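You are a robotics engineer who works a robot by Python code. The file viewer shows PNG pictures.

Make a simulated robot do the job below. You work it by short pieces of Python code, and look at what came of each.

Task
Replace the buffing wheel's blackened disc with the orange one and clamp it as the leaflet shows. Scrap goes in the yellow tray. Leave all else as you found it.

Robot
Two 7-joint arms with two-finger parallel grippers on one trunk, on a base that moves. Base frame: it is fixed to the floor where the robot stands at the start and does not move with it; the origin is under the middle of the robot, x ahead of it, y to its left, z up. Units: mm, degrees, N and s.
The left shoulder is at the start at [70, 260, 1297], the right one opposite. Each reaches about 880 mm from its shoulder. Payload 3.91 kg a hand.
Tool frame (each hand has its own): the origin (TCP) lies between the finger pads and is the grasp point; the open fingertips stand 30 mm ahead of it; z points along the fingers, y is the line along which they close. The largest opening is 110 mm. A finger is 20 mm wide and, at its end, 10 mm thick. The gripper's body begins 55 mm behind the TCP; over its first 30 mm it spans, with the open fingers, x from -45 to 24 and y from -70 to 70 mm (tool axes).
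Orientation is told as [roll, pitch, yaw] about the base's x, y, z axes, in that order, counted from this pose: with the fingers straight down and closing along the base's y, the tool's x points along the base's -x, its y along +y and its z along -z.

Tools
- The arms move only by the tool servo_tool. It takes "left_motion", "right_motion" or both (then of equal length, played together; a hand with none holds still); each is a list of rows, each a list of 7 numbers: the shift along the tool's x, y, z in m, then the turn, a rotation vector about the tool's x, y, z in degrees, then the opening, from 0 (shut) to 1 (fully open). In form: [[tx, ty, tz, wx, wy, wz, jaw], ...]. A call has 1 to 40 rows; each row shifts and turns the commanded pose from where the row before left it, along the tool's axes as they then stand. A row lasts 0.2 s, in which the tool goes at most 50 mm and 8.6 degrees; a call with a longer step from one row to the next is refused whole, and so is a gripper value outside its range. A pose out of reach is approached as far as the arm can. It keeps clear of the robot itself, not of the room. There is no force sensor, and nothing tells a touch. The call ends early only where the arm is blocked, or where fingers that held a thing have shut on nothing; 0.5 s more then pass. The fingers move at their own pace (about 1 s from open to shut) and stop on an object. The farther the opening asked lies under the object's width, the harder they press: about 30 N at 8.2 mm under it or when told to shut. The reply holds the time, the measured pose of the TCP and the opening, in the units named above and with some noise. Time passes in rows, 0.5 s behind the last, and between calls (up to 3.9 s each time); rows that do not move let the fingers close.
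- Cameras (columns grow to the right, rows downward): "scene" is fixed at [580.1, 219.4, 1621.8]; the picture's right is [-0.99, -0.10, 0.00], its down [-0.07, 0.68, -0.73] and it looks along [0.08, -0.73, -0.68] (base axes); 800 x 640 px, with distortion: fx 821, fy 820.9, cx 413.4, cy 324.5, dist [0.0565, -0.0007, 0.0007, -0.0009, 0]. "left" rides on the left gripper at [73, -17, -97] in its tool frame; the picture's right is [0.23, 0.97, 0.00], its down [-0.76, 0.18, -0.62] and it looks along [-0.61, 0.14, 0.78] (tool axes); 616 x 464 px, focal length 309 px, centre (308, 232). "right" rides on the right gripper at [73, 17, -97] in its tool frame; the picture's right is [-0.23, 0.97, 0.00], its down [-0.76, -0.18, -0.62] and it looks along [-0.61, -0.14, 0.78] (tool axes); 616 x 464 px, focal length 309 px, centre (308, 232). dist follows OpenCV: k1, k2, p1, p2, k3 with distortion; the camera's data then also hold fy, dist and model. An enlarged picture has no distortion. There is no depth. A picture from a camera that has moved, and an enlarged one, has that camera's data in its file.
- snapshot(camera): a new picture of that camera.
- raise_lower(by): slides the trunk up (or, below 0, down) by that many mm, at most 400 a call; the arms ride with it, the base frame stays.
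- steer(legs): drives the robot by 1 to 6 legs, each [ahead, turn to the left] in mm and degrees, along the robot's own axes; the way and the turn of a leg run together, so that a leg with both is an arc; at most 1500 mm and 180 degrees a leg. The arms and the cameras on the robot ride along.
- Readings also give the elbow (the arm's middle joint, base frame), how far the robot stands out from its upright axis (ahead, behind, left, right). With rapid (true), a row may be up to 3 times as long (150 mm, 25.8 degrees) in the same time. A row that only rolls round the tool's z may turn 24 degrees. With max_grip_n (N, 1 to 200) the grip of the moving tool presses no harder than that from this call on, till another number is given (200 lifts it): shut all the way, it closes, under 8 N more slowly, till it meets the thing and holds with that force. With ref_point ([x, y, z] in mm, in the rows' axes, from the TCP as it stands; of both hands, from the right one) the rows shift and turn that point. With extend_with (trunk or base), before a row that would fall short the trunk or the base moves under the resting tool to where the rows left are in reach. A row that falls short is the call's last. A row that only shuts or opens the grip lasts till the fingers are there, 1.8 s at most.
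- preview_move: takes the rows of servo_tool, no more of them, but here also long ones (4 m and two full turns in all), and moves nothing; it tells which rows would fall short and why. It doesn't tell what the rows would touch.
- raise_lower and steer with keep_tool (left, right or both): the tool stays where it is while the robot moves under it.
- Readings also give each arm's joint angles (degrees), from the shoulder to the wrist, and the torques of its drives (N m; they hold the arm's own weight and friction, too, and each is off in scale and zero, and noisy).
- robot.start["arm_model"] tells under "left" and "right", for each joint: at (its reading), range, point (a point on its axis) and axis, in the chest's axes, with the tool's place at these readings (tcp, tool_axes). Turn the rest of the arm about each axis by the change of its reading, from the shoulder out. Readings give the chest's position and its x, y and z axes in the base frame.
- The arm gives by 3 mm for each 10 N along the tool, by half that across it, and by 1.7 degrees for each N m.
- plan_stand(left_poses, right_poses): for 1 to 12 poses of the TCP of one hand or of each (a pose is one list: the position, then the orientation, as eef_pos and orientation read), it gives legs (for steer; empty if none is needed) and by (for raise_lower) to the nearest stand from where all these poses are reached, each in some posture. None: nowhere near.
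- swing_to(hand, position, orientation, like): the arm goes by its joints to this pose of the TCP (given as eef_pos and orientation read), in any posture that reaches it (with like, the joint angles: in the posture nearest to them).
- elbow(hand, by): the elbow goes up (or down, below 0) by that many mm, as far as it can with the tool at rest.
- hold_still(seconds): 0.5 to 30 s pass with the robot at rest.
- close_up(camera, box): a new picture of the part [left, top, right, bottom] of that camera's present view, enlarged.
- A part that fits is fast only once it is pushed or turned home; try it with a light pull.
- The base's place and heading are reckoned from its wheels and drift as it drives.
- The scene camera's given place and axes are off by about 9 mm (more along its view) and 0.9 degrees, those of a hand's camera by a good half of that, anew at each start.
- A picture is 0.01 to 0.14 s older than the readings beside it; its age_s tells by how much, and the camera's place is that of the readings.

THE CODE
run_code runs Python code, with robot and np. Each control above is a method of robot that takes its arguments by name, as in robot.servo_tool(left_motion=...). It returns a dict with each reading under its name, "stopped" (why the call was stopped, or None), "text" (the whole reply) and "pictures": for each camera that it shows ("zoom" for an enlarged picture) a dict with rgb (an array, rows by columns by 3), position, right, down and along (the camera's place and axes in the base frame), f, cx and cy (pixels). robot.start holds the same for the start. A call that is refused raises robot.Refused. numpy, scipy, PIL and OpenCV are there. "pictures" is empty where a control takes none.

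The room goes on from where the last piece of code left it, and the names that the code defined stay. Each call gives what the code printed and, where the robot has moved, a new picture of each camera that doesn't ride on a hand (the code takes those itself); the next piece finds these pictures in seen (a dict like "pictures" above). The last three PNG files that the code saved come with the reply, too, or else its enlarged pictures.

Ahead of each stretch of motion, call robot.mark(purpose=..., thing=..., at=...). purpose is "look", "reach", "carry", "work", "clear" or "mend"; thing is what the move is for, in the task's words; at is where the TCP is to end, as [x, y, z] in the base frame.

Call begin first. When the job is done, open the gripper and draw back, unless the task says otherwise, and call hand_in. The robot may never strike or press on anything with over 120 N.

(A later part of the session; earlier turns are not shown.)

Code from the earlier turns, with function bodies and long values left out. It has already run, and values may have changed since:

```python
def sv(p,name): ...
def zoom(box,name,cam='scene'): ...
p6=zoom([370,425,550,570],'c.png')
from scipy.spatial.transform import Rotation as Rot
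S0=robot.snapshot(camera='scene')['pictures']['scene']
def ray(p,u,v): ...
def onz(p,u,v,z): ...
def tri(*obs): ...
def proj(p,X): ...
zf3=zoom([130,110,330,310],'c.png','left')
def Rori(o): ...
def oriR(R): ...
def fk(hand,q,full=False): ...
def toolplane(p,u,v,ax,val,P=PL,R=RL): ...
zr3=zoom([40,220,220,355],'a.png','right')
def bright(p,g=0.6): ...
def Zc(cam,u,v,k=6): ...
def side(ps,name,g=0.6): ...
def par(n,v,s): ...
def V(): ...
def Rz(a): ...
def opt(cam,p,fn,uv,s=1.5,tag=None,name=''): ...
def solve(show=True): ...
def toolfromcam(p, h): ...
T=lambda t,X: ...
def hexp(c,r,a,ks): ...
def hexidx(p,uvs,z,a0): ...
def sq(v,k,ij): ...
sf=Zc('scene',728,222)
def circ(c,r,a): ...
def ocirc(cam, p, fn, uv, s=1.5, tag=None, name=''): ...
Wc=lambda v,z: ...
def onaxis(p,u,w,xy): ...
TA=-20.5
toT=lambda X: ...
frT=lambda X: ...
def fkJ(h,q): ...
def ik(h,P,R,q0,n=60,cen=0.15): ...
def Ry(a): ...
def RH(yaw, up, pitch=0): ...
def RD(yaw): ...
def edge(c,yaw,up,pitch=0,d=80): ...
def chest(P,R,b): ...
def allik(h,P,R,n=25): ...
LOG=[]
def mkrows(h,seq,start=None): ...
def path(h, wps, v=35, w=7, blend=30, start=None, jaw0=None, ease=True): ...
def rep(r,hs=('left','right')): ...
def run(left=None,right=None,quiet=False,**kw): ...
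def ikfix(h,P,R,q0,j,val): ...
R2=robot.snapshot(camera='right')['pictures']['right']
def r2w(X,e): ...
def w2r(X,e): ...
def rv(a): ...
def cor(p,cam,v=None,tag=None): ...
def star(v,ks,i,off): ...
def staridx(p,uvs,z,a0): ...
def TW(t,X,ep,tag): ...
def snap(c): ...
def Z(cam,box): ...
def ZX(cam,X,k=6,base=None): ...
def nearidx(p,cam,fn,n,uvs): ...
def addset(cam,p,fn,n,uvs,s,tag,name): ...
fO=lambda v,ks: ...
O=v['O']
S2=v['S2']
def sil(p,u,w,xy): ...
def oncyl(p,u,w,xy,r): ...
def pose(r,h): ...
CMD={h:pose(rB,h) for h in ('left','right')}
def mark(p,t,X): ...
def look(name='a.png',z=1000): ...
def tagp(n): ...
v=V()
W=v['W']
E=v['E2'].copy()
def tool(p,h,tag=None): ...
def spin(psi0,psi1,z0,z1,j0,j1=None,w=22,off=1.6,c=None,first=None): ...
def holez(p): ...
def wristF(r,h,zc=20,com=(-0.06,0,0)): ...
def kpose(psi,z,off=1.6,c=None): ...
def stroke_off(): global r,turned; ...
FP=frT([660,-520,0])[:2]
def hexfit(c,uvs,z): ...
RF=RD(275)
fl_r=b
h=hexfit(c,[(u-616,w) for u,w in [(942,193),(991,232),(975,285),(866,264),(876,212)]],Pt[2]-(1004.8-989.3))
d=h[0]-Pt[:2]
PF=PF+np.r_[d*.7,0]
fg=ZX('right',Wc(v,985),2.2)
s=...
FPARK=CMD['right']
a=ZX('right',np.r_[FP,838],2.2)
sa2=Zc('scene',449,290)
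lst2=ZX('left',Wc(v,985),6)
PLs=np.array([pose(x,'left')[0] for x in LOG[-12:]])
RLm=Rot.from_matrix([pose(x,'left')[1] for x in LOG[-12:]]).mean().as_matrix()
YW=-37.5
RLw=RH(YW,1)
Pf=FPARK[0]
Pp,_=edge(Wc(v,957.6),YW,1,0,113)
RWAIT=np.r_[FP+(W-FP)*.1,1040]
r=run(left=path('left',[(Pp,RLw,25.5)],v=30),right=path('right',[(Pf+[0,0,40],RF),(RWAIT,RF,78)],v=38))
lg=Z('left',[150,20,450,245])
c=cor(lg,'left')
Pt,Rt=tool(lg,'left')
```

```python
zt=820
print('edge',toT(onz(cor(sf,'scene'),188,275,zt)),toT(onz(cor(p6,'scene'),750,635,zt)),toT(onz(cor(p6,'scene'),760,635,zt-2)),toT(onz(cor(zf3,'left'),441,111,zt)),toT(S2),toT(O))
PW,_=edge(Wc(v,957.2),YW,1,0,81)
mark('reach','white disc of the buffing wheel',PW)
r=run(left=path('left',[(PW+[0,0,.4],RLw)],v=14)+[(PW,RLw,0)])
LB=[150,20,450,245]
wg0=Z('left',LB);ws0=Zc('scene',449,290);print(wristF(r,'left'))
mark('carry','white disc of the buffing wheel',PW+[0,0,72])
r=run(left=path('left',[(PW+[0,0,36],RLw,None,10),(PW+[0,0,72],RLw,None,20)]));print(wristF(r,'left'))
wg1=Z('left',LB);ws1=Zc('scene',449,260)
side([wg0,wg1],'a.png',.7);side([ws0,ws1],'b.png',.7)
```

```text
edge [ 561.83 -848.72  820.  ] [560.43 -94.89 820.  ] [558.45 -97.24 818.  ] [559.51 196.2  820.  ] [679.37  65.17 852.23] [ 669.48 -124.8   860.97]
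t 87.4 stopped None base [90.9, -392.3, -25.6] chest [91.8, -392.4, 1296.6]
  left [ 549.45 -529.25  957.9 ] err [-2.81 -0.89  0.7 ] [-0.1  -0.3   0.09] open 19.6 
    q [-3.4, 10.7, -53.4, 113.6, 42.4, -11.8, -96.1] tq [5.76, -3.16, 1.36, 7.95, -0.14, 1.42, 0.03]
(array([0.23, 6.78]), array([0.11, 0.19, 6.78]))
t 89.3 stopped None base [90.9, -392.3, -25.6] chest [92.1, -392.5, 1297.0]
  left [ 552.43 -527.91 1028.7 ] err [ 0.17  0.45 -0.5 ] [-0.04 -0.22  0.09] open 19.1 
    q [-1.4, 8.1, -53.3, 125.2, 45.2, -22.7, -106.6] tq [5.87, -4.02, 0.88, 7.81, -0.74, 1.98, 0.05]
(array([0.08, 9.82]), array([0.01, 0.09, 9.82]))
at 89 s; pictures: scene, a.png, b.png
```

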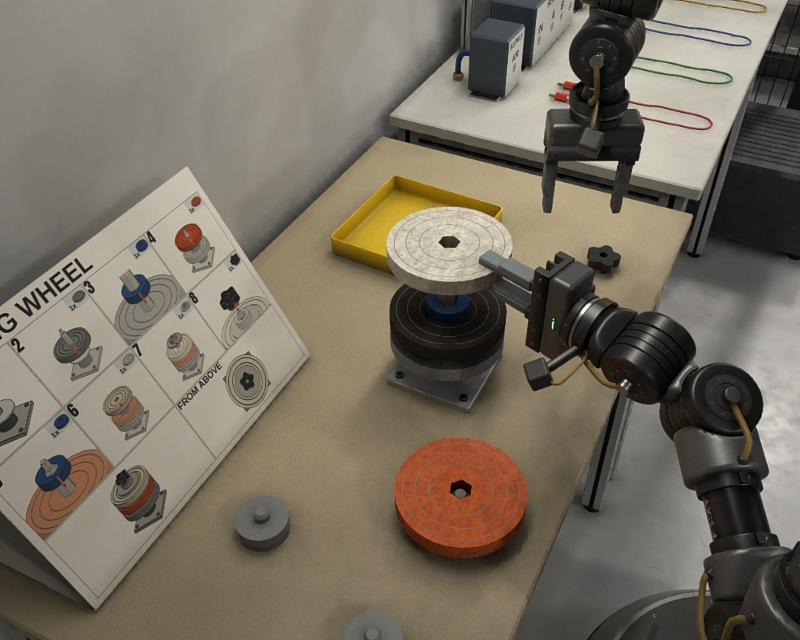

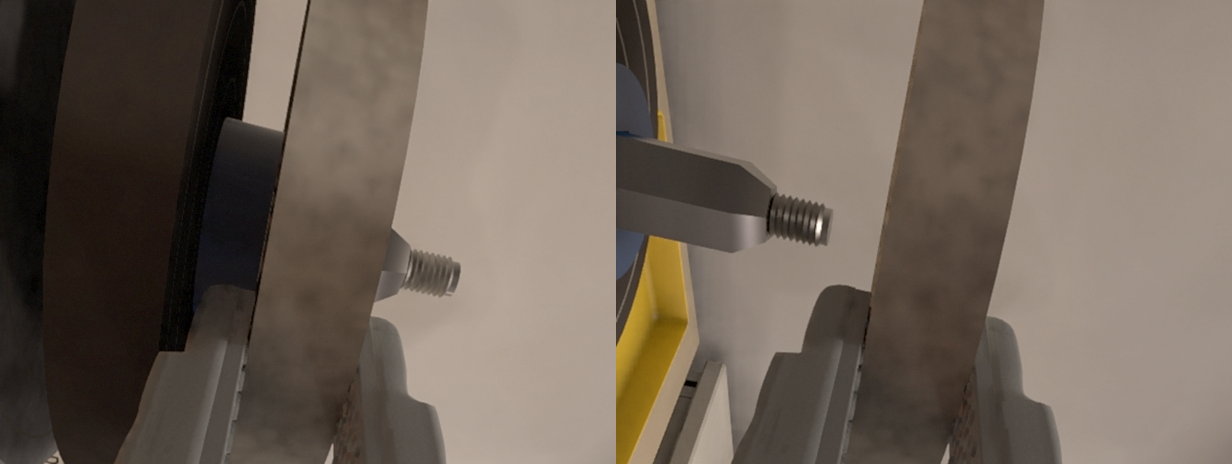

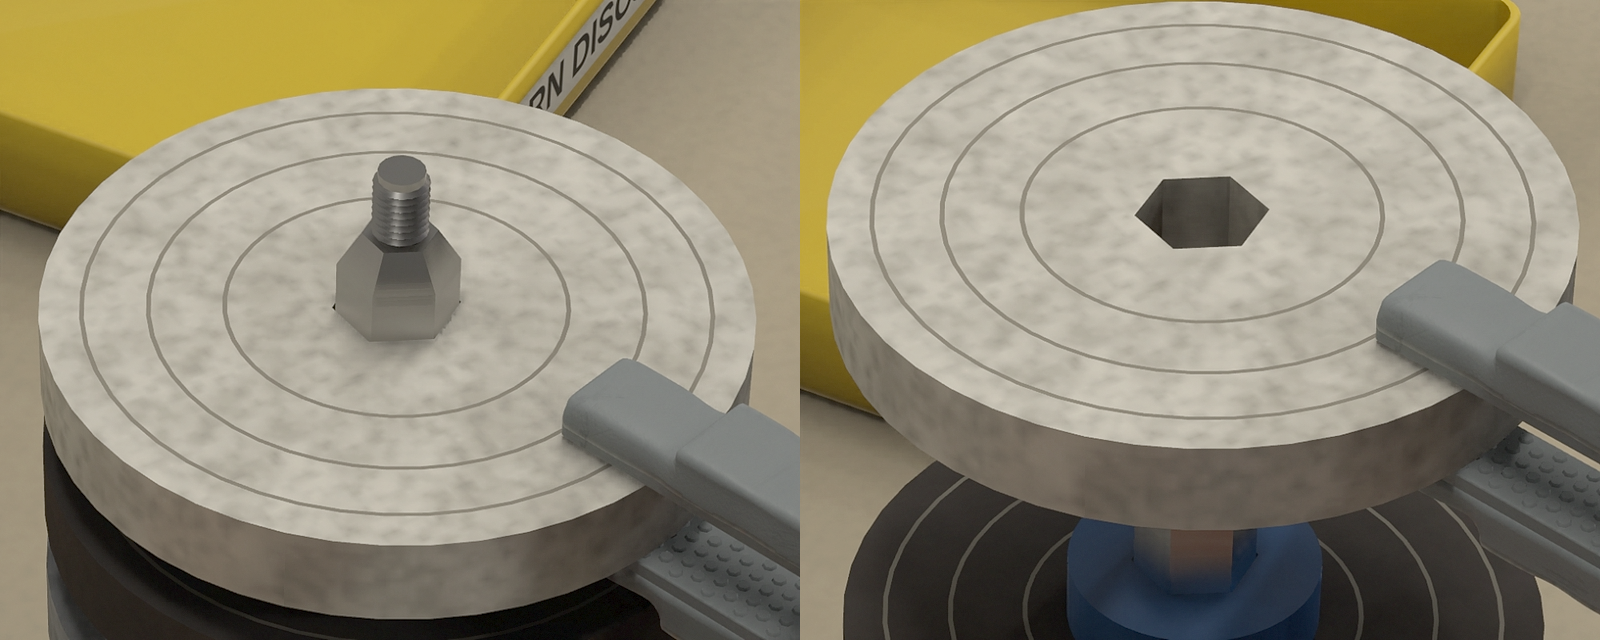

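```python
print(hexfit(cor(ws1,'scene'),[(u-800,w) for u,w in [(1135,215.5),(1163,179.5),(1230,176.5),(1269,209),(1242,245.5),(1173.5,248.5)]],1039.2))
YS=-20.6;RLs=RH(YS,1)
PS,_=edge([*S2[:2],851],YS,1,0,81.5)
P0=CMD['left'][0]
s=path('left',[(np.r_[P0[:2]*.7+PS[:2]*.3,1029],RH(-32,1)),(np.r_[PS[:2],935],RLs),(PS+[0,0,20],RLs,None,22)],v=38,blend=45)
print(robot.preview_move(left_motion=mkrows('left',s))['text'])
```

```text
(array([ 617.51, -576.27]), np.float64(13.43), np.float64(10.1), np.float64(0.18))
every row is in reach
at 89 s; pictures: scene
```

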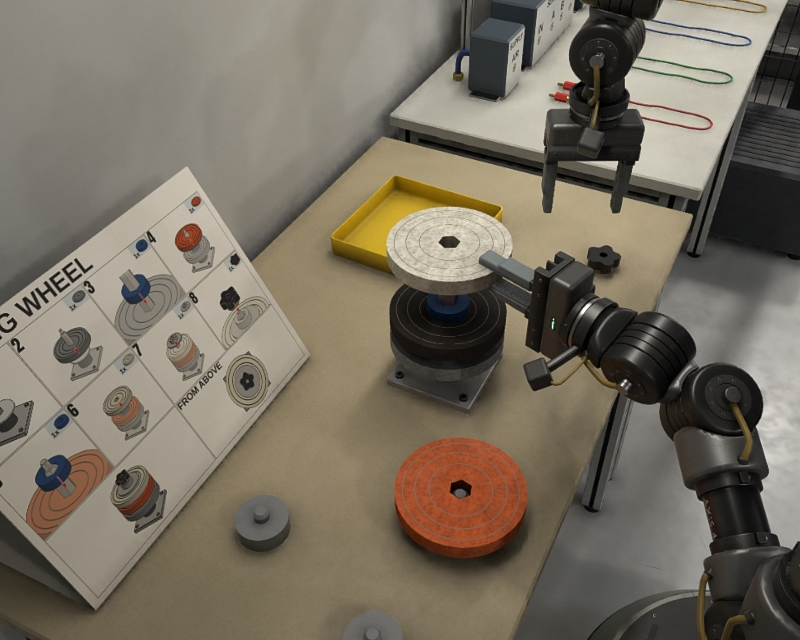

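```python
mark('carry','white disc of the buffing wheel',PS)
r=run(left=s);print(wristF(r,'left'))
wg2=Z('left',LB);ws2=ZX('scene',[*S2[:2],881],4)
side([wg2,snap('left')],'a.png',.7);sa3=Zc('scene',449,290);side([ws2,sa3],'b.png',.7)
```

```text
t 92.7 stopped None base [90.9, -392.3, -25.6] chest [93.3, -392.6, 1296.9]
  left [ 583.67 -149.61  871.5 ] err [ 0.79 -1.4   0.5 ] [-0.13 -0.06 -0.11] open 19.1 
    q [-30.5, 45.0, -37.7, 105.6, 59.6, 10.5, -53.9] tq [-1.7, 10.55, 3.93, 6.15, 1.57, 1.53, 0.04]
(array([0.17, 9.14]), array([0.06, 0.17, 9.14]))
at 93 s; pictures: scene, a.png, b.png
```

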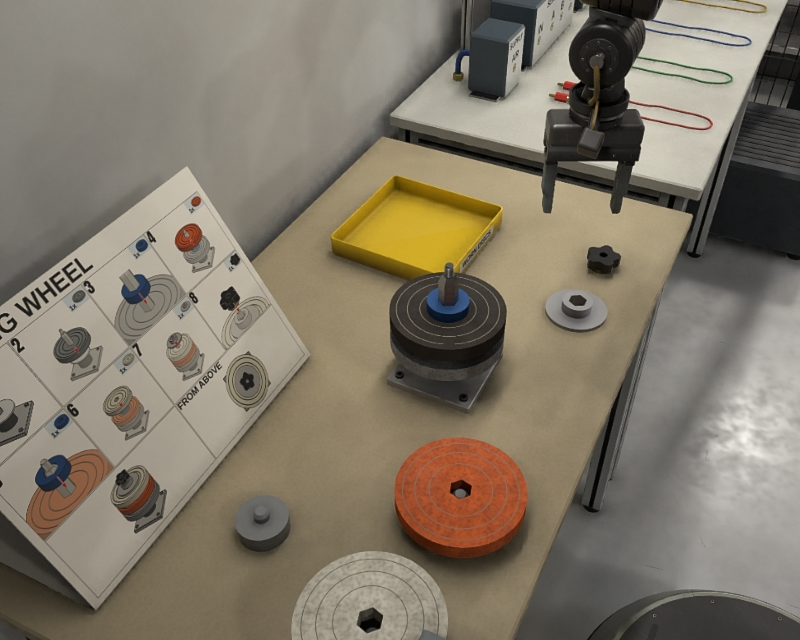

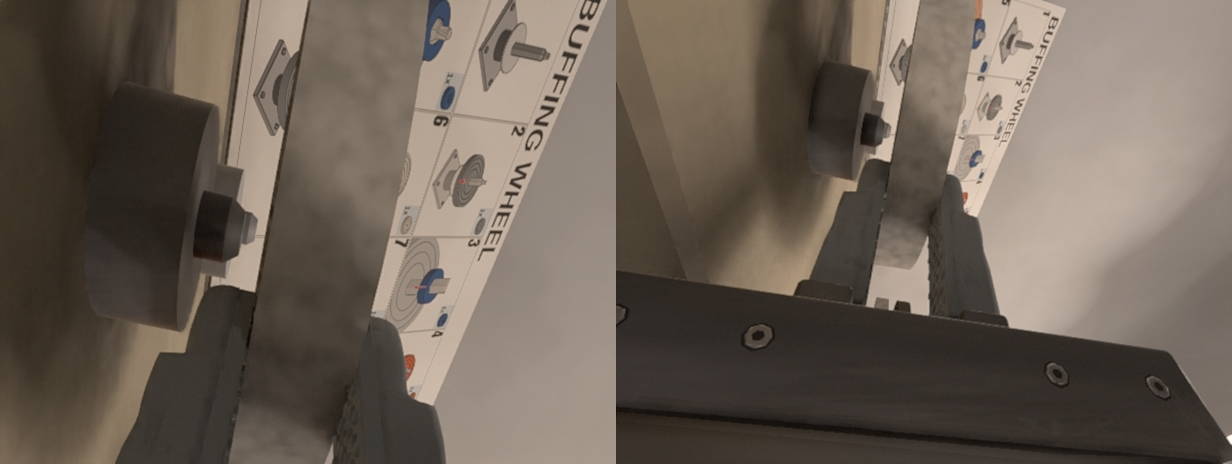

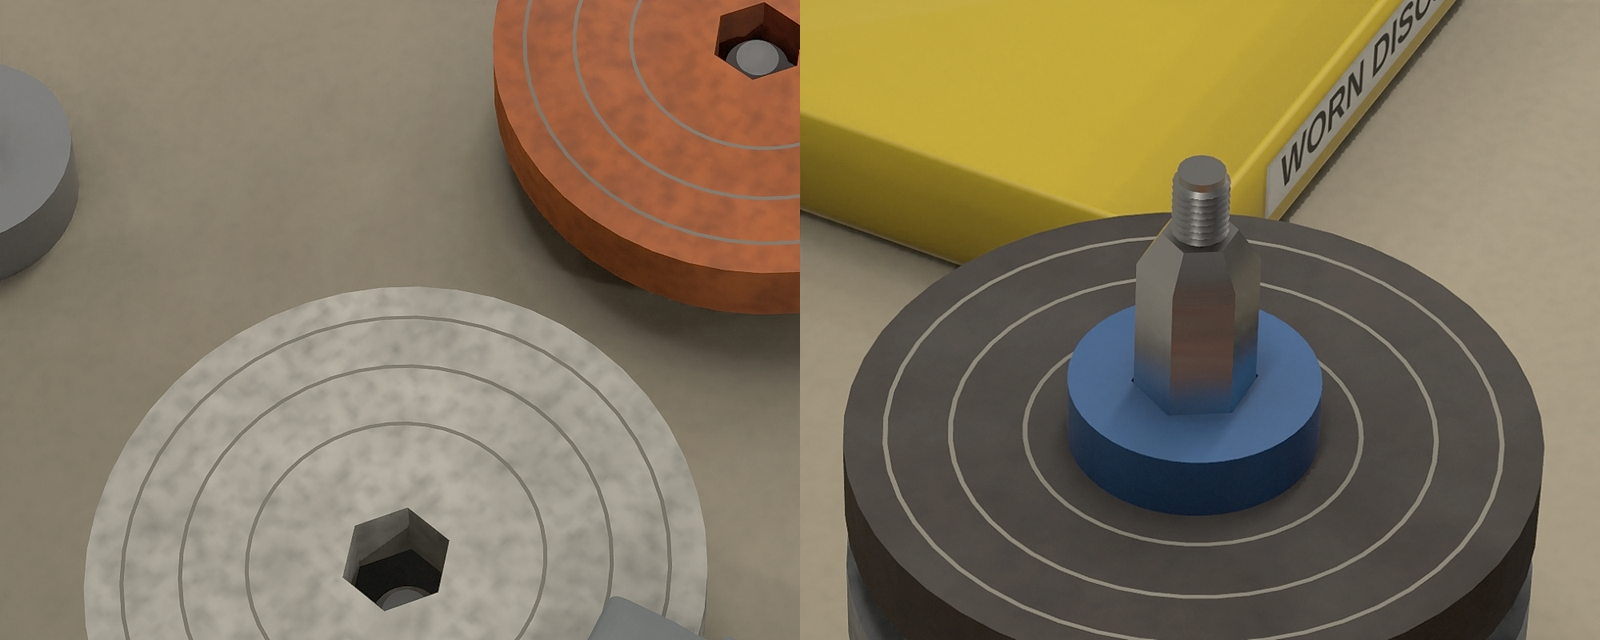

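```python
c=cor(ws2,'scene')
for z in (880,881,882): print(z,hexfit(c,[(408,507),(449,539),(441,592),(384,611),(342,578),(354,525)],z),S2)
c=cor(wg2,'left');Pt,Rt=tool(wg2,'left');hc=(Pt+81*Rt[:,2])[:2];print(Pt,hc)
print('peg',[sil(c,*uv,hc) for uv in [(243,229),(245,210),(239,250)]],'stand',[sil(c,*uv,hc) for uv in [(216,105),(181,331)]])
print('stand top',oncyl(c,186,215,S2[:2],30),'bottom',oncyl(c,88,200,S2[:2],30))
c=cor(wg1,'left');Pt,Rt=tool(wg1,'left');hc=(Pt+81*Rt[:,2])[:2];print('stud',sil(c,829,228,hc))
c=cor(wg0,'left');Pt,Rt=tool(wg0,'left');hc=(Pt+81*Rt[:,2])[:2];print('stud',sil(c,457,279,hc))
```

```text
880 (array([ 660.46, -176.01]), np.float64(13.7), np.float64(27.0), np.float64(0.37)) [ 659.17 -176.88  852.23]
881 (array([ 660.35, -175.49]), np.float64(13.68), np.float64(27.0), np.float64(0.37)) [ 659.17 -176.88  852.23]
882 (array([ 660.24, -174.96]), np.float64(13.66), np.float64(27.0), np.float64(0.37)) [ 659.17 -176.88  852.23]
[ 582.7  -147.81  870.27] [ 658.55 -176.23]
peg [(1.49, 853.09), (6.44, 852.74), (-4.19, 853.0)] stand [(29.7, 841.33), (-29.15, 841.39)]
stand top [ 638.21 -155.41  841.12] bottom [ 637.1  -156.55  819.51]
stud (38.04, 1173.74)
stud (1.19, 1002.18)
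at 93 s; pictures: none, as the robot has not moved
```

```python
PS=PS+[-.4,-.4,.4]
r=run(left=path('left',[(PS,RLs)],v=12));print(wristF(r,'left'))
assert wristF(r,'left')[1][2]>0
mark('clear','white disc of the buffing wheel',PS-40*RLs[:,2])
r=run(left=[(PS,RLs,26.5/110)]);print(wristF(r,'left'))
wg3=Z('left',LB);ws3=ZX('scene',[*S2[:2],861],4)
PB,_=edge(Wc(v,922.3),YW,1,0,81);PBp=PB-32*RLw[:,2]+[0,0,.3]
PSP=np.r_[PF[:2],964.8]
sl=path('left',[(PS-42*RLs[:,2],RLs,None,18),(PS-42*RLs[:,2]+frT([0,-50,68]),RLs),(PBp-25*RLw[:,2],RLw),(PBp,RLw,None,18)],v=40,blend=12)
sr=path('right',[(PSP+[0,0,90],RF),(PSP,RF,None,22)],v=30,blend=20)
mark('reach','blue spacer and blackened disc of the buffing wheel',PSP)
r=run(left=sl,right=sr)
bg0=Z('left',LB);sp0=ZX('right',Wc(v,955),2.0);side([bg0,sp0],'a.png',.7)
ws4=ZX('scene',[*S2[:2],861],4);side([ws3,ws4],'b.png',.7)
```

```text
t 93.9 stopped None base [90.9, -392.3, -25.6] chest [91.7, -391.9, 1295.8]
  left [ 582.76 -149.42  852.  ] err [ 0.29 -0.81  0.6 ] [-0.18 -0.47 -0.11] open 19.1 
    q [-29.2, 42.6, -37.9, 100.6, 59.2, 13.2, -52.1] tq [-1.66, 9.17, 2.67, 5.46, 1.08, 0.63, 0.07]
(array([1.18, 4.72]), array([0.38, 1.11, 4.72]))
t 94.7 stopped None base [90.9, -392.3, -25.6] chest [92.5, -392.6, 1296.7]
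  left [ 582.87 -150.02  851.3 ] err [ 0.39 -1.41 -0.1 ] [-0.19  0.07 -0.11] open 26.1 
    q [-29.3, 42.7, -37.9, 101.0, 59.0, 12.7, -52.0] tq [-2.18, 10.41, 3.21, 5.49, 1.38, 1.14, 0.08]
(array([0.51, 7.29]), array([0.19, 0.52, 7.28]))
t 98.3 stopped None base [90.9, -392.3, -25.6] chest [92.2, -392.3, 1297.0]
  left [ 524.93 -511.24  922.5 ] err [-1.94 -2.36 -0.1 ] [-0.16  0.12  0.19] open 26.1 
    q [-7.1, 12.5, -55.3, 110.0, 43.9, -4.7, -93.0] tq [4.19, -2.79, 0.96, 8.07, -0.15, 1.22, 0.06]
  right [ 617.61 -575.53  964.7 ] err [ 0.89  1.52 -0.1 ] [0.09 0.11 0.19] open 77.1 
    q [95.8, -12.5, -118.9, 67.3, -63.8, 16.6, -127.6] tq [24.17, 1.72, 4.9, -1.71, -0.01, -0.03, 0.04]
at 98 s; pictures: scene, a.png, b.png
```

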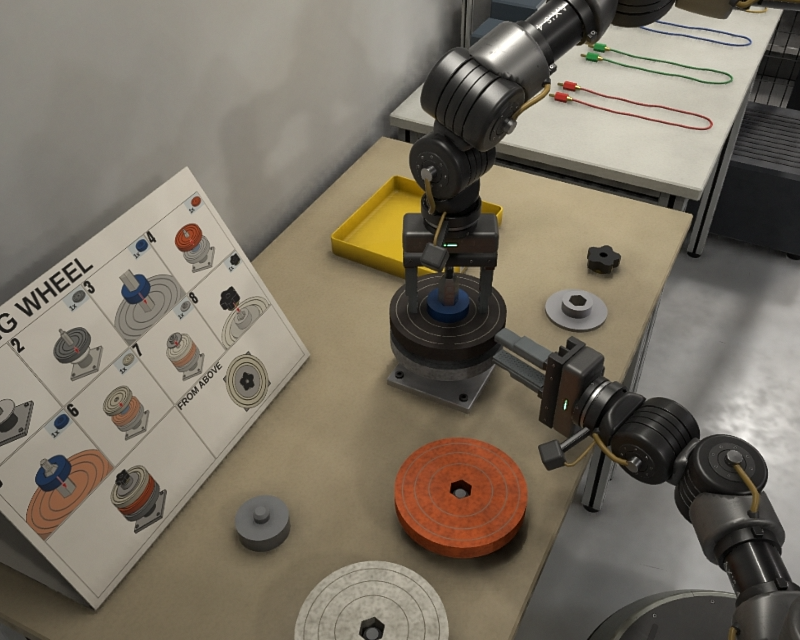

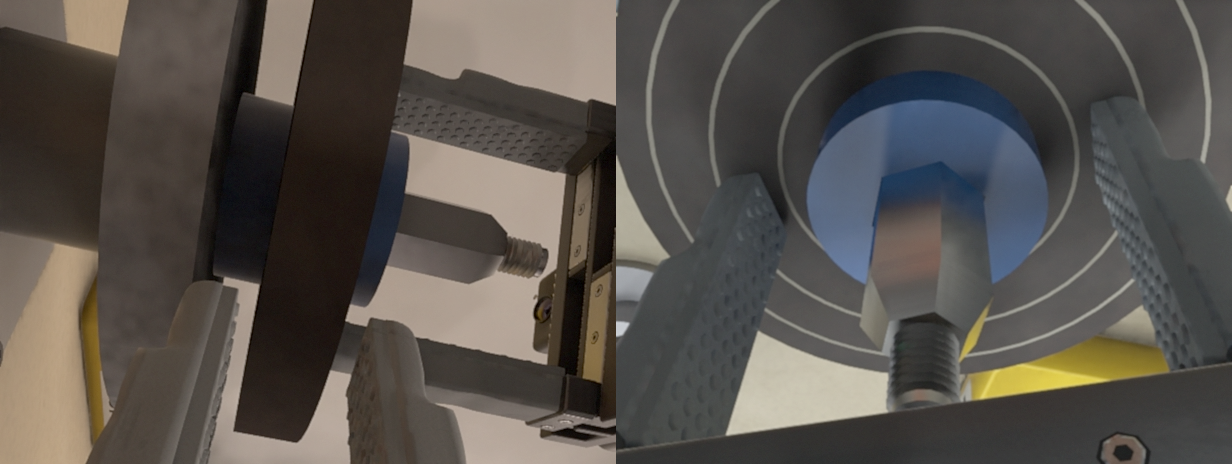

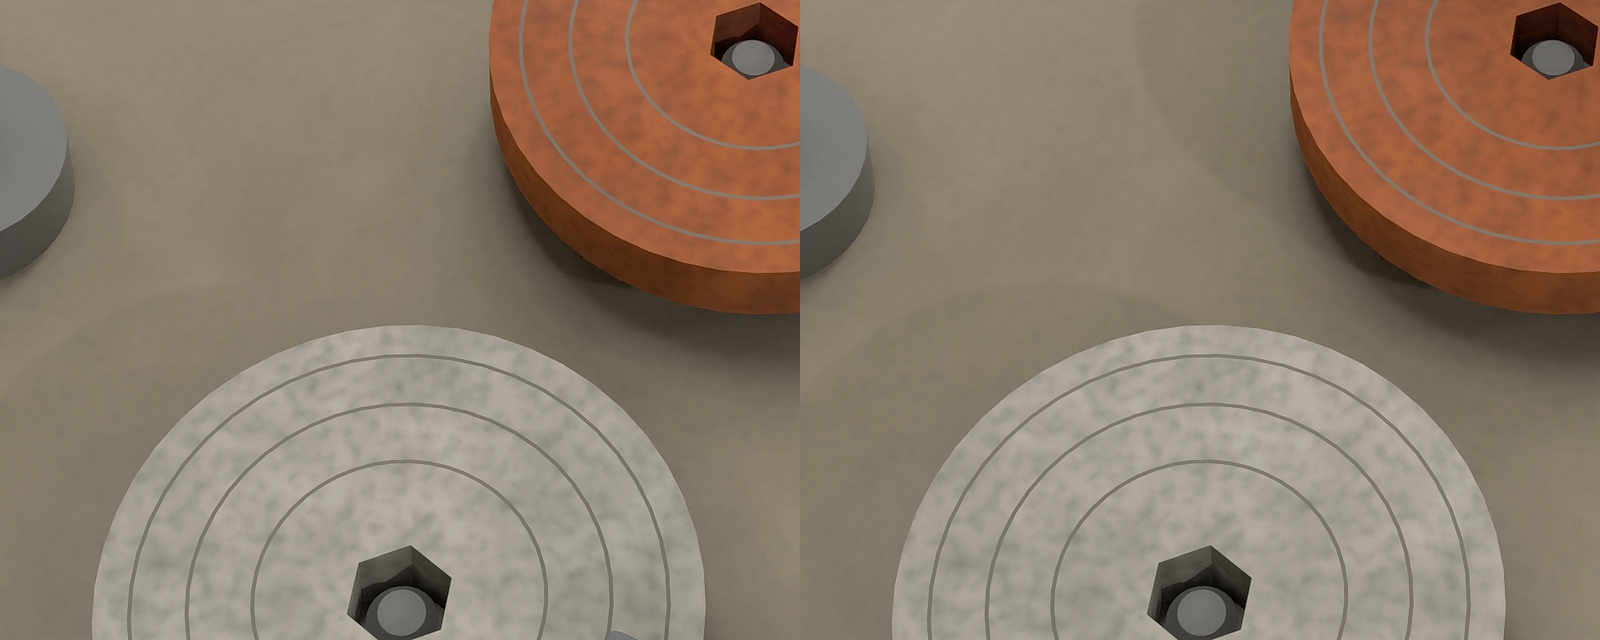

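```python
def circfit(c,uvs,z):
    X=np.array([onz(c,*uv,z)[:2] for uv in uvs]);s=np.linalg.lstsq(np.c_[2*X,np.ones(len(X))],(X**2).sum(1),rcond=None)[0];return s[:2],np.sqrt(s[2]+s[0]**2+s[1]**2)
Pt,Rt=tool(sp0,'right');c=cor(sp0,'right')
h=circfit(c,[(u-616,w) for u,w in [(807,200),(1048,195),(928,99.5),(850,272),(1008,265)]],Pt[2]-(964.8-947));d=h[0]-Pt[:2];print(h,d)
h2=circfit(c,[(u-616,w) for u,w in [(780,155),(1077,150),(930,28.5)]],Pt[2]-(964.8-932));print(h2,h2[0]-Pt[:2])
assert np.linalg.norm(d)<2
PSP=PSP+np.r_[d*.7,0]
mark('reach','blue spacer of the buffing wheel',PSP)
r=run(right=[(PSP,RF,0)]);print(wristF(r,'right'))
RB=[150,60,470,300]
sp1=Z('right',RB)
RWAIT=frT([640,-680,1052])
mark('carry','blue spacer of the buffing wheel',RWAIT)
r=run(right=path('right',[(PSP+[0,0,48],RF,None,12),(PSP+[0,0,90],RF,None,22),(RWAIT,RF)],v=40,blend=10))
sp2=Z('right',RB);side([sp1,sp2],'a.png',.7)
c=cor(bg0,'left');Pt,Rt=tool(bg0,'left')
print('black bottom',[(oncyl(c,*uv,W,75)[2]-Pt[2]).round(1) for uv in [(315,2),(263,275),(236,420)]],'top',[(oncyl(c,*uv,W,75)[2]-Pt[2]).round(1) for uv in [(413,2),(352,302)]],'grey top',[(oncyl(c,*uv,W,75)[2]-Pt[2]).round(1) for uv in [(238,2),(192,275)]])
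tr1=Z('scene',[320,160,520,300]);side([tr1],'b.png',.8)
```

```text
(array([ 616.94, -576.21]), np.float64(26.250367105243033)) [-0.34 -0.93]
(array([ 617.21, -577.3 ]), np.float64(35.69787924382394)) [-0.08 -2.03]
t 99.4 stopped None base [90.9, -392.3, -25.6] chest [92.1, -392.3, 1297.0]
  right [ 616.92 -576.34  965.6 ] err [0.44 1.36 0.8 ] [0.09 0.11 0.19] open 52.6 
    q [95.8, -12.4, -118.9, 67.4, -63.7, 16.5, -127.6] tq [23.58, 1.13, 4.97, -1.87, 0.0, 0.01, 0.0]
(array([ 0.03, -0.04]), array([-0.04,  0.03,  0.  ]))
t 103.5 stopped None base [90.9, -392.3, -25.6] chest [92.8, -392.6, 1296.6]
  right [ 361.44 -861.24 1051.  ] err [ 0.11 -0.17 -1.  ] [0.19 0.12 0.19] open 52.6 
    q [113.2, 47.7, -119.9, 125.8, -71.1, 5.5, -134.9] tq [17.74, -3.67, 6.17, -0.1, -0.07, 0.06, 0.07]
black bottom [np.float64(-9.2), np.float64(-9.4), np.float64(-9.2)] top [np.float64(10.6), np.float64(10.7)] grey top [np.float64(-23.8), np.float64(-24.1)]
at 104 s; pictures: scene, a.png, b.png
```

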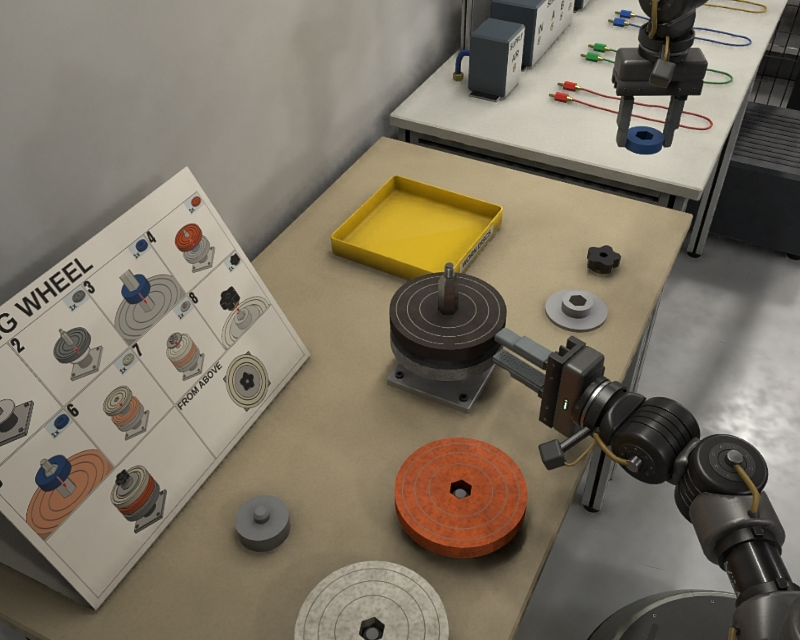

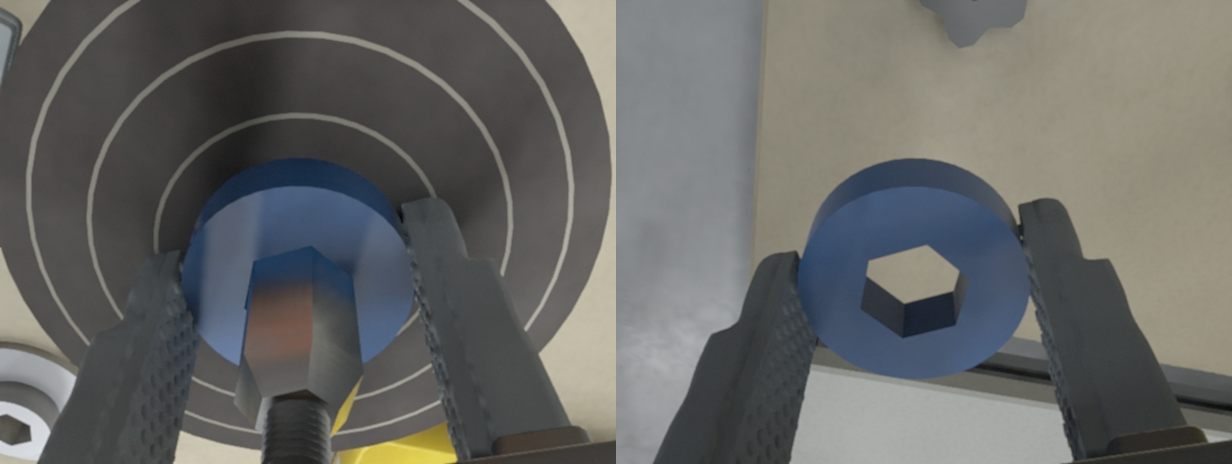

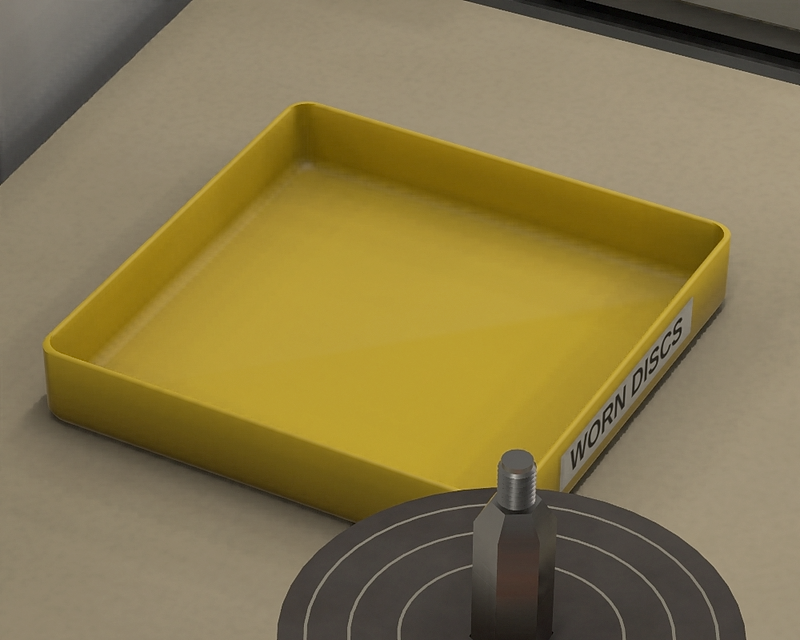

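```python
c=cor(tr1,'scene')
print(tri((c,729,231),(cor(zr3,'right',v,'R0'),100,181)))
for z in (855,858,860):
    print(z,'left wall',[toT(onz(c,*uv,z))[:2].round(1) for uv in [(60,354),(440,483)]],'far',[toT(onz(c,*uv,z))[:2].round(1) for uv in [(50,335),(290,106)]],'right',[toT(onz(c,*uv,z))[:2].round(1) for uv in [(320,104),(715,221)]],'near',[toT(onz(c,*uv,z))[:2].round(1) for uv in [(722,243),(545,455)]])
print('bottom left',[toT(onz(c,*uv,820))[:2].round(1) for uv in [(70,424),(345,520)]],'bottom near',[toT(onz(c,*uv,820))[:2].round(1) for uv in [(720,308),(575,485)]])
c=cor(R2,'right',v,'R2');print([toT(onz(c,*uv,858))[:2].round(1) for uv in [(659-616,164),(836-616,180),(843-616,291),(713-616,281)]])
print('wall',toT(onz(cor(S0,'scene'),385,137,820)))
```

```text
(array([ 550.41, -927.54,  856.04]), [0.3, 0.3])
855 left wall [array([1044.5, -480.1]), array([ 875.2, -473.3])] far [array([1054.5, -489.2]), array([1047.4, -681.2])] right [array([1036.5, -688.4]), array([ 848.6, -681.2])] near [array([ 840. , -667.6]), array([ 847. , -506.4])]
858 left wall [array([1042.3, -476.6]), array([ 873.6, -469.9])] far [array([1052.2, -485.8]), array([1045.2, -676.9])] right [array([1034.3, -684.2]), array([ 847.1, -677. ])] near [array([ 838.5, -663.4]), array([ 845.5, -502.9])]
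860 left wall [array([1040.7, -474.3]), array([ 872.6, -467.6])] far [array([1050.7, -483.4]), array([1043.7, -674.1])] right [array([1032.8, -681.3]), array([ 846.1, -674.2])] near [array([ 837.5, -660.6]), array([ 844.5, -500.5])]
bottom left [array([1043.2, -481.3]), array([ 916.9, -476.1])] bottom near [array([ 839.8, -671.5]), array([ 845.9, -535.7])]
[array([ 837.2, -674.2]), array([ 842.6, -468.3]), array([1047.3, -477.4]), array([1039.4, -680.6])]
wall [1152.58 -849.84  820.  ]
at 104 s; pictures: none, as the robot has not moved
```

```python
BASE=(*r2w([92.3,-392.4,0],E)[:2],-25.45+E[2],1296.8)
YT=TA-29;TH=27
dirT=Rz(YT)@[1,0,0];RT=RH(YT,1,TH)
far=frT([957,-584,824.0])+75*dirT
PTr=far-156*RT[:,2]+10*RT[:,1]
print(PTr,toT(PTr))
PB=np.r_[PB[:2],922.9]
Phi=np.r_[PB[:2],1030]
via1=frT([725,-440,1032]);via2=PTr+[0,0,70]-12*dirT
sT=path('left',[(via1,RH(TA-22,1,2)),(via2,RH(YT,1,22)),(PTr,RT,None,18)],v=38,blend=45,start=(Phi,RLw),jaw0=0)
def segd(a,b,c,d):
    A=a+np.linspace(0,1,30)[:,None]*(b-a);B=c+np.linspace(0,1,15)[:,None]*(d-c);return np.linalg.norm(A[:,None]-B[None],axis=2).min()
def clear(seq,q0):
    q=np.array(q0,float);a0,a1=np.r_[W,900],np.r_[W,995]
    for P,R,j in seq:
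        q,e,m=ik('left',*chest(P,R,BASE),q,n=15,cen=0.02);pts=fkJ('left',q)[3]@Rz(BASE[2]).T+[BASE[0],BASE[1],BASE[3]]
        cam=P+R@[84,-20,-110]
        print(toT(P).round(),q.round(),round(e),'cam',round(segd(cam,P+R@[0,0,-130],a0,a1)-43),'hand',round(segd(P-60*R[:,2],pts[5],a0,a1)-66),'fore',round(segd(pts[5],pts[3],a0,a1)-70),'camz',round(cam[2]),round(np.linalg.norm(cam[:2]-W)))
clear(sT,r['left_joint angles'])
full=path('left',[(PB,RLw),(Phi,RLw)],v=45,blend=1)+sT
print(len(full),robot.preview_move(left_motion=mkrows('left',full))['text'])
```

```text
[ 653.26 -836.95  903.73] [ 905.   -555.17  903.73]
[ 705. -316. 1030.] [  -0.    6.  -54.  124.   46.  -24. -107.] 0 cam 154 hand 74 fore 197 camz 1011 197
[ 710. -346. 1031.] [   2.    3.  -56.  121.   46.  -24. -108.] 0 cam 133 hand 66 fore 186 camz 1012 175
[ 716. -383. 1031.] [   4.   -1.  -57.  116.   47.  -24. -109.] 0 cam 110 hand 66 fore 176 camz 1013 151
[ 724. -418. 1031.] [   7.   -4.  -59.  111.   47.  -24. -107.] 0 cam 90 hand 72 fore 168 camz 1014 131
[ 741. -446. 1026.] [  11.   -7.  -60.  105.   47.  -27. -104.] 0 cam 67 hand 74 fore 153 camz 1013 109
[ 768. -468. 1017.] [ 16.  -8. -60.  98.  45. -31. -99.] 0 cam 41 hand 73 fore 131 camz 1011 82
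[ 799. -487. 1007.] [ 22.  -9. -59.  91.  41. -35. -92.] 0 cam 19 hand 76 fore 108 camz 1008 61
[ 829. -507.  996.] [ 27. -10. -59.  83.  36. -38. -85.] 0 cam 16 hand 79 fore 88 camz 1004 59
[ 859. -526.  986.] [ 33. -12. -58.  74.  28. -39. -76.] 0 cam 35 hand 82 fore 70 camz 1001 78
[ 883. -542.  972.] [ 38. -14. -56.  65.  21. -38. -69.] 0 cam 59 hand 83 fore 56 camz 993 102
[ 894. -549.  958.] [ 40. -15. -57.  58.  18. -37. -64.] 0 cam 71 hand 83 fore 49 camz 982 114
[ 899. -552.  942.] [ 42. -16. -59.  53.  16. -35. -60.] 0 cam 77 hand 82 fore 45 camz 969 120
[ 902. -553.  925.] [ 43. -17. -61.  49.  15. -33. -57.] 0 cam 80 hand 82 fore 42 camz 954 123
[ 904. -555.  911.] [ 44. -17. -62.  44.  14. -31. -54.] 0 cam 83 hand 83 fore 41 camz 942 126
[ 905. -555.  904.] [ 45. -18. -64.  42.  13. -30. -51.] 0 cam 84 hand 84 fore 40 camz 936 127
20 left hand would fall short: row 20 (row 20: the arm would meet the robot's body; short by 6.0 mm and 0.0 degrees; another posture of the arm reaches the last pose; with extend_with the robot looks for a place from which the rows are in reach)
at 104 s; pictures: scene
```

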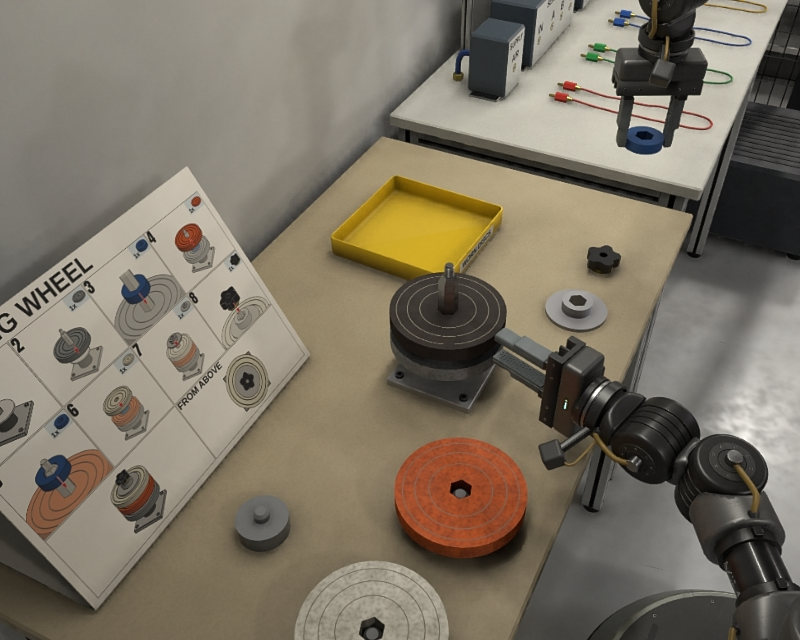

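```python
def trayplan(u,vv,yw,th,dz=0):
    YT=TA+yw;dirT=Rz(YT)@[1,0,0];RT=RH(YT,1,th)
    far=frT([u,vv,824.0+dz])+75*dirT;PTr=far-156*RT[:,2]+10*RT[:,1]
    via1=frT([735,-465,1035]);via2=PTr+[0,0,88]-12*dirT
    return path('left',[(via1,RH(TA-22,1,4)),(via2,RH(YT,1,22)),(PTr,RT,None,22)],v=38,blend=45,start=(Phi,RLw),jaw0=0),PTr,RT,via1,via2
for a in [(955,-570,-29,27),(955,-570,-29,27,-12),(955,-568,-31,27,-12),(953,-566,-31,27,-12)]:
    sT,*_=trayplan(*a)
    print(a,robot.preview_move(left_motion=mkrows('left',path('left',[(PB,RLw),(Phi,RLw)],v=45,blend=1)+sT))['text'])
sT,PTr,RT,via1,via2=trayplan(955,-569,-29,27)
clear(sT,r['left_joint angles'])
```

```text
(955, -570, -29, 27) every row is in reach
(955, -570, -29, 27, -12) every row is in reach
(955, -568, -31, 27, -12) every row is in reach
(953, -566, -31, 27, -12) every row is in reach
[ 705. -316. 1030.] [  -0.    6.  -54.  124.   46.  -24. -108.] 0 cam 153 hand 73 fore 197 camz 1011 197
[ 711. -345. 1031.] [   2.    3.  -55.  121.   46.  -25. -109.] 0 cam 133 hand 65 fore 185 camz 1013 175
[ 718. -382. 1032.] [   4.   -2.  -57.  116.   47.  -25. -109.] 0 cam 109 hand 64 fore 175 camz 1016 150
[ 726. -418. 1034.] [   7.   -6.  -59.  111.   48.  -26. -109.] 0 cam 90 hand 72 fore 168 camz 1019 131
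[ 737. -451. 1033.] [  11.   -8.  -60.  105.   49.  -27. -107.] 0 cam 74 hand 82 fore 161 camz 1020 115
[ 760. -474. 1028.] [  16.  -10.  -61.   99.   48.  -31. -103.] 0 cam 55 hand 86 fore 145 camz 1021 94
[ 791. -490. 1020.] [ 22. -10. -60.  93.  44. -36. -96.] 0 cam 31 hand 84 fore 120 camz 1020 69
[ 824. -504. 1010.] [ 27. -11. -59.  86.  37. -40. -87.] 0 cam 20 hand 82 fore 95 camz 1018 58
[ 857. -519. 1001.] [ 33. -11. -57.  78.  28. -42. -78.] 0 cam 31 hand 81 fore 72 camz 1017 70
[ 883. -530.  985.] [ 37. -12. -55.  70.  20. -42. -71.] 0 cam 49 hand 77 fore 53 camz 1007 92
[ 892. -535.  969.] [ 39. -13. -56.  64.  17. -40. -66.] 0 cam 58 hand 74 fore 45 camz 994 101
[ 897. -537.  951.] [ 40. -13. -58.  59.  16. -38. -62.] 0 cam 64 hand 71 fore 38 camz 978 107
[ 900. -538.  929.] [ 41. -14. -59.  55.  15. -35. -59.] 0 cam 67 hand 69 fore 34 camz 959 110
[ 902. -540.  912.] [ 42. -15. -61.  50.  14. -33. -56.] 0 cam 70 hand 69 fore 32 camz 943 113
[ 903. -540.  904.] [ 43. -15. -62.  48.  13. -32. -53.] 0 cam 71 hand 69 fore 31 camz 936 114
at 104 s; pictures: scene
```

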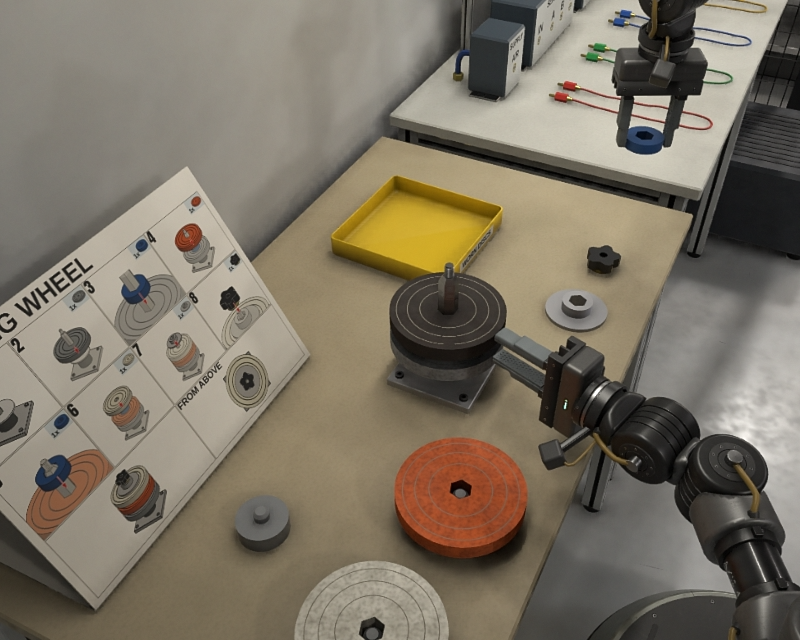

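```python
_,PTr,RT,via1,via2=trayplan(955,-572,-28,27)
via1=via1+[0,0,10];via2=via2+[0,0,12]
mark('reach','blackened disc',PB)
r=run(left=path('left',[(PB-26*RLw[:,2]+[0,0,.4],RLw),(PB+[0,0,.4],RLw)],v=14)+[(PB,RLw,0)]);print(wristF(r,'left'))
bg1=Z('left',LB);bs1=Zc('scene',449,290)
assert 17<r['left_opening']<22
mark('carry','blackened disc',PTr)
Phi=np.r_[PB[:2],1032]
r=run(left=path('left',[(PB+[0,0,70],RLw,None,12),(Phi,RLw,None,22)]));print(wristF(r,'left'))
bg2=Z('left',LB);bs2=Zc('scene',449,260)
assert abs(pose(r,'left')[0][2]-1032)<4 and 17<r['left_opening']<22 and wristF(r,'left')[1][2]<12
r=run(left=path('left',[(via1,RH(TA-22,1,4)),(via2,RH(TA-28,1,22)),(PTr+[0,0,45],RT,None,25)],v=38,blend=40));print(wristF(r,'left'))
q=np.array(r['left_joint angles']);clear([(PTr+[0,0,45],RT,0),(PTr+[0,0,20],RT,0),(PTr,RT,0)],q)
side([bg2,snap('left')],'a.png',.7);side([Z('scene',[320,140,570,340])],'b.png',.7)
```

```text
t 105.4 stopped None base [90.9, -392.3, -25.6] chest [92.8, -392.6, 1296.6]
  left [ 551.84 -528.82  922.8 ] err [-0.42 -0.46 -0.1 ] [-0.12 -0.16 -0.21] open 19.2 
    q [-3.3, 11.3, -53.9, 106.9, 41.8, -6.8, -90.9] tq [4.71, -2.48, 1.14, 7.83, 0.07, 1.2, 0.1]
(array([0.33, 5.71]), array([0.19, 0.27, 5.71]))
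t 107.8 stopped None base [90.9, -392.3, -25.6] chest [93.0, -392.6, 1297.0]
  left [ 552.45 -529.21 1031.7 ] err [ 0.19 -0.85 -0.3 ] [-0.1   0.2  -0.41] open 19.2 
    q [-1.0, 8.2, -53.4, 125.8, 45.4, -23.9, -106.8] tq [7.29, -4.61, 1.72, 7.51, -0.52, 2.02, 0.05]
(array([0.93, 9.77]), array([0.6 , 0.73, 9.77]))
t 111.6 stopped None base [90.9, -392.3, -25.6] chest [92.5, -392.6, 1297.7]
  left [ 651.96 -828.03  949.1 ] err [-2.84 -2.34  0.37] [-0.06  0.22  0.09] open 19.2 
    q [42.5, -15.5, -57.9, 55.4, 14.4, -39.9, -59.7] tq [21.39, -10.93, 3.93, 8.22, 1.14, 1.4, 0.04]
(array([0.76, 8.17]), array([ 3.06, -2.26,  7.26]))
[ 903. -544.  949.] [ 43. -14. -60.  56.  14. -40. -57.] 0 cam 73 hand 81 fore 41 camz 981 116
[ 903. -544.  924.] [ 43. -15. -62.  51.  14. -36. -54.] 0 cam 73 hand 77 fore 37 camz 956 116
[ 903. -544.  904.] [ 44. -16. -64.  46.  14. -33. -51.] 0 cam 73 hand 76 fore 36 camz 936 116
at 112 s; pictures: scene, a.png, b.png
```

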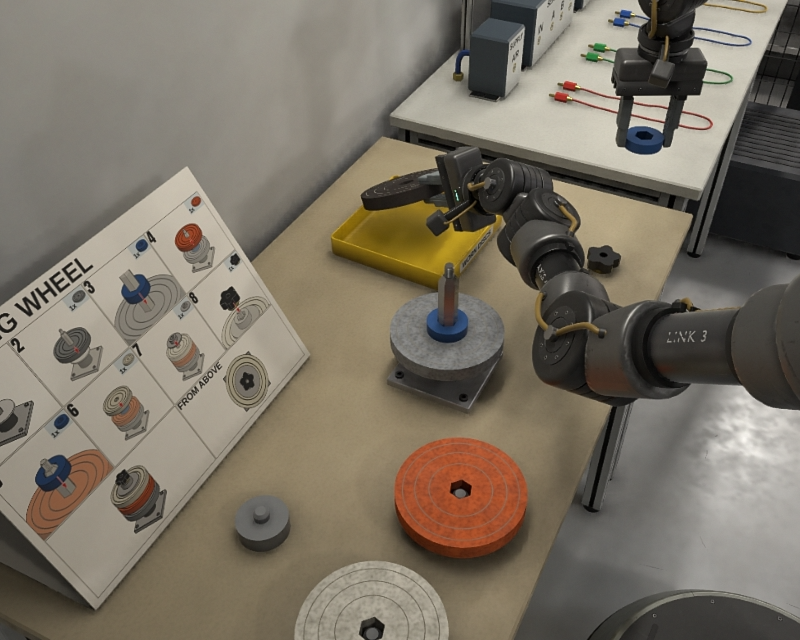

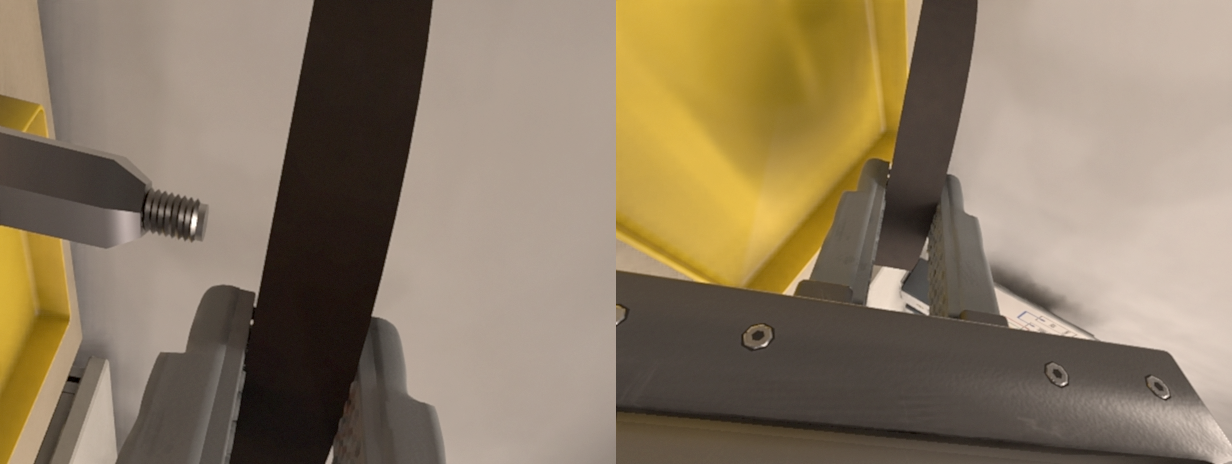

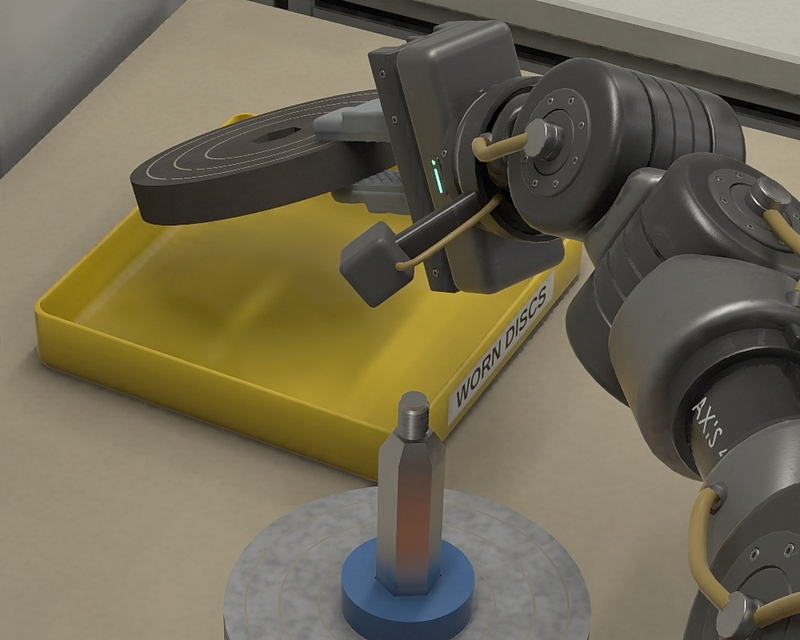

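```python
PTr=PTr+[1.5,1,0]
r=run(left=path('left',[(PTr,RT)],v=18));print(wristF(r,'left'))
TB=[320,140,570,340];t1=Z('scene',TB)
r=run(left=[(PTr,RT,o/110) for o in (24,36,48,60,72,84)]);print(wristF(r,'left'))
t2=Z('scene',TB);side([t1,t2],'b.png',.7);side([snap('left')],'a.png',.7)
```

```text
t 113.0 stopped None base [90.9, -392.3, -25.6] chest [92.8, -392.5, 1297.3]
  left [ 655.63 -825.49  905.9 ] err [-0.67 -0.8   2.17] [-0.2   0.22  0.19] open 19.2 
    q [43.6, -15.6, -64.0, 46.7, 14.1, -33.1, -51.6] tq [21.81, -11.74, 4.42, 7.49, 1.28, 1.43, 0.16]
(array([-0.27,  8.47]), array([ 2.38, -3.03,  7.55]))
t 115.8 stopped None base [90.9, -392.3, -25.6] chest [92.6, -392.5, 1297.3]
  left [ 655.74 -825.99  904.4 ] err [-0.57 -1.29  0.67] [-0.07  0.07  0.09] open 84.2 
    q [43.6, -15.6, -64.0, 46.5, 14.0, -33.1, -51.7] tq [20.29, -10.56, 3.48, 7.17, 1.25, 1.02, 0.1]
(array([0.86, 6.87]), array([ 2.73, -1.77,  6.11]))
at 116 s; pictures: scene, b.png, a.png
```

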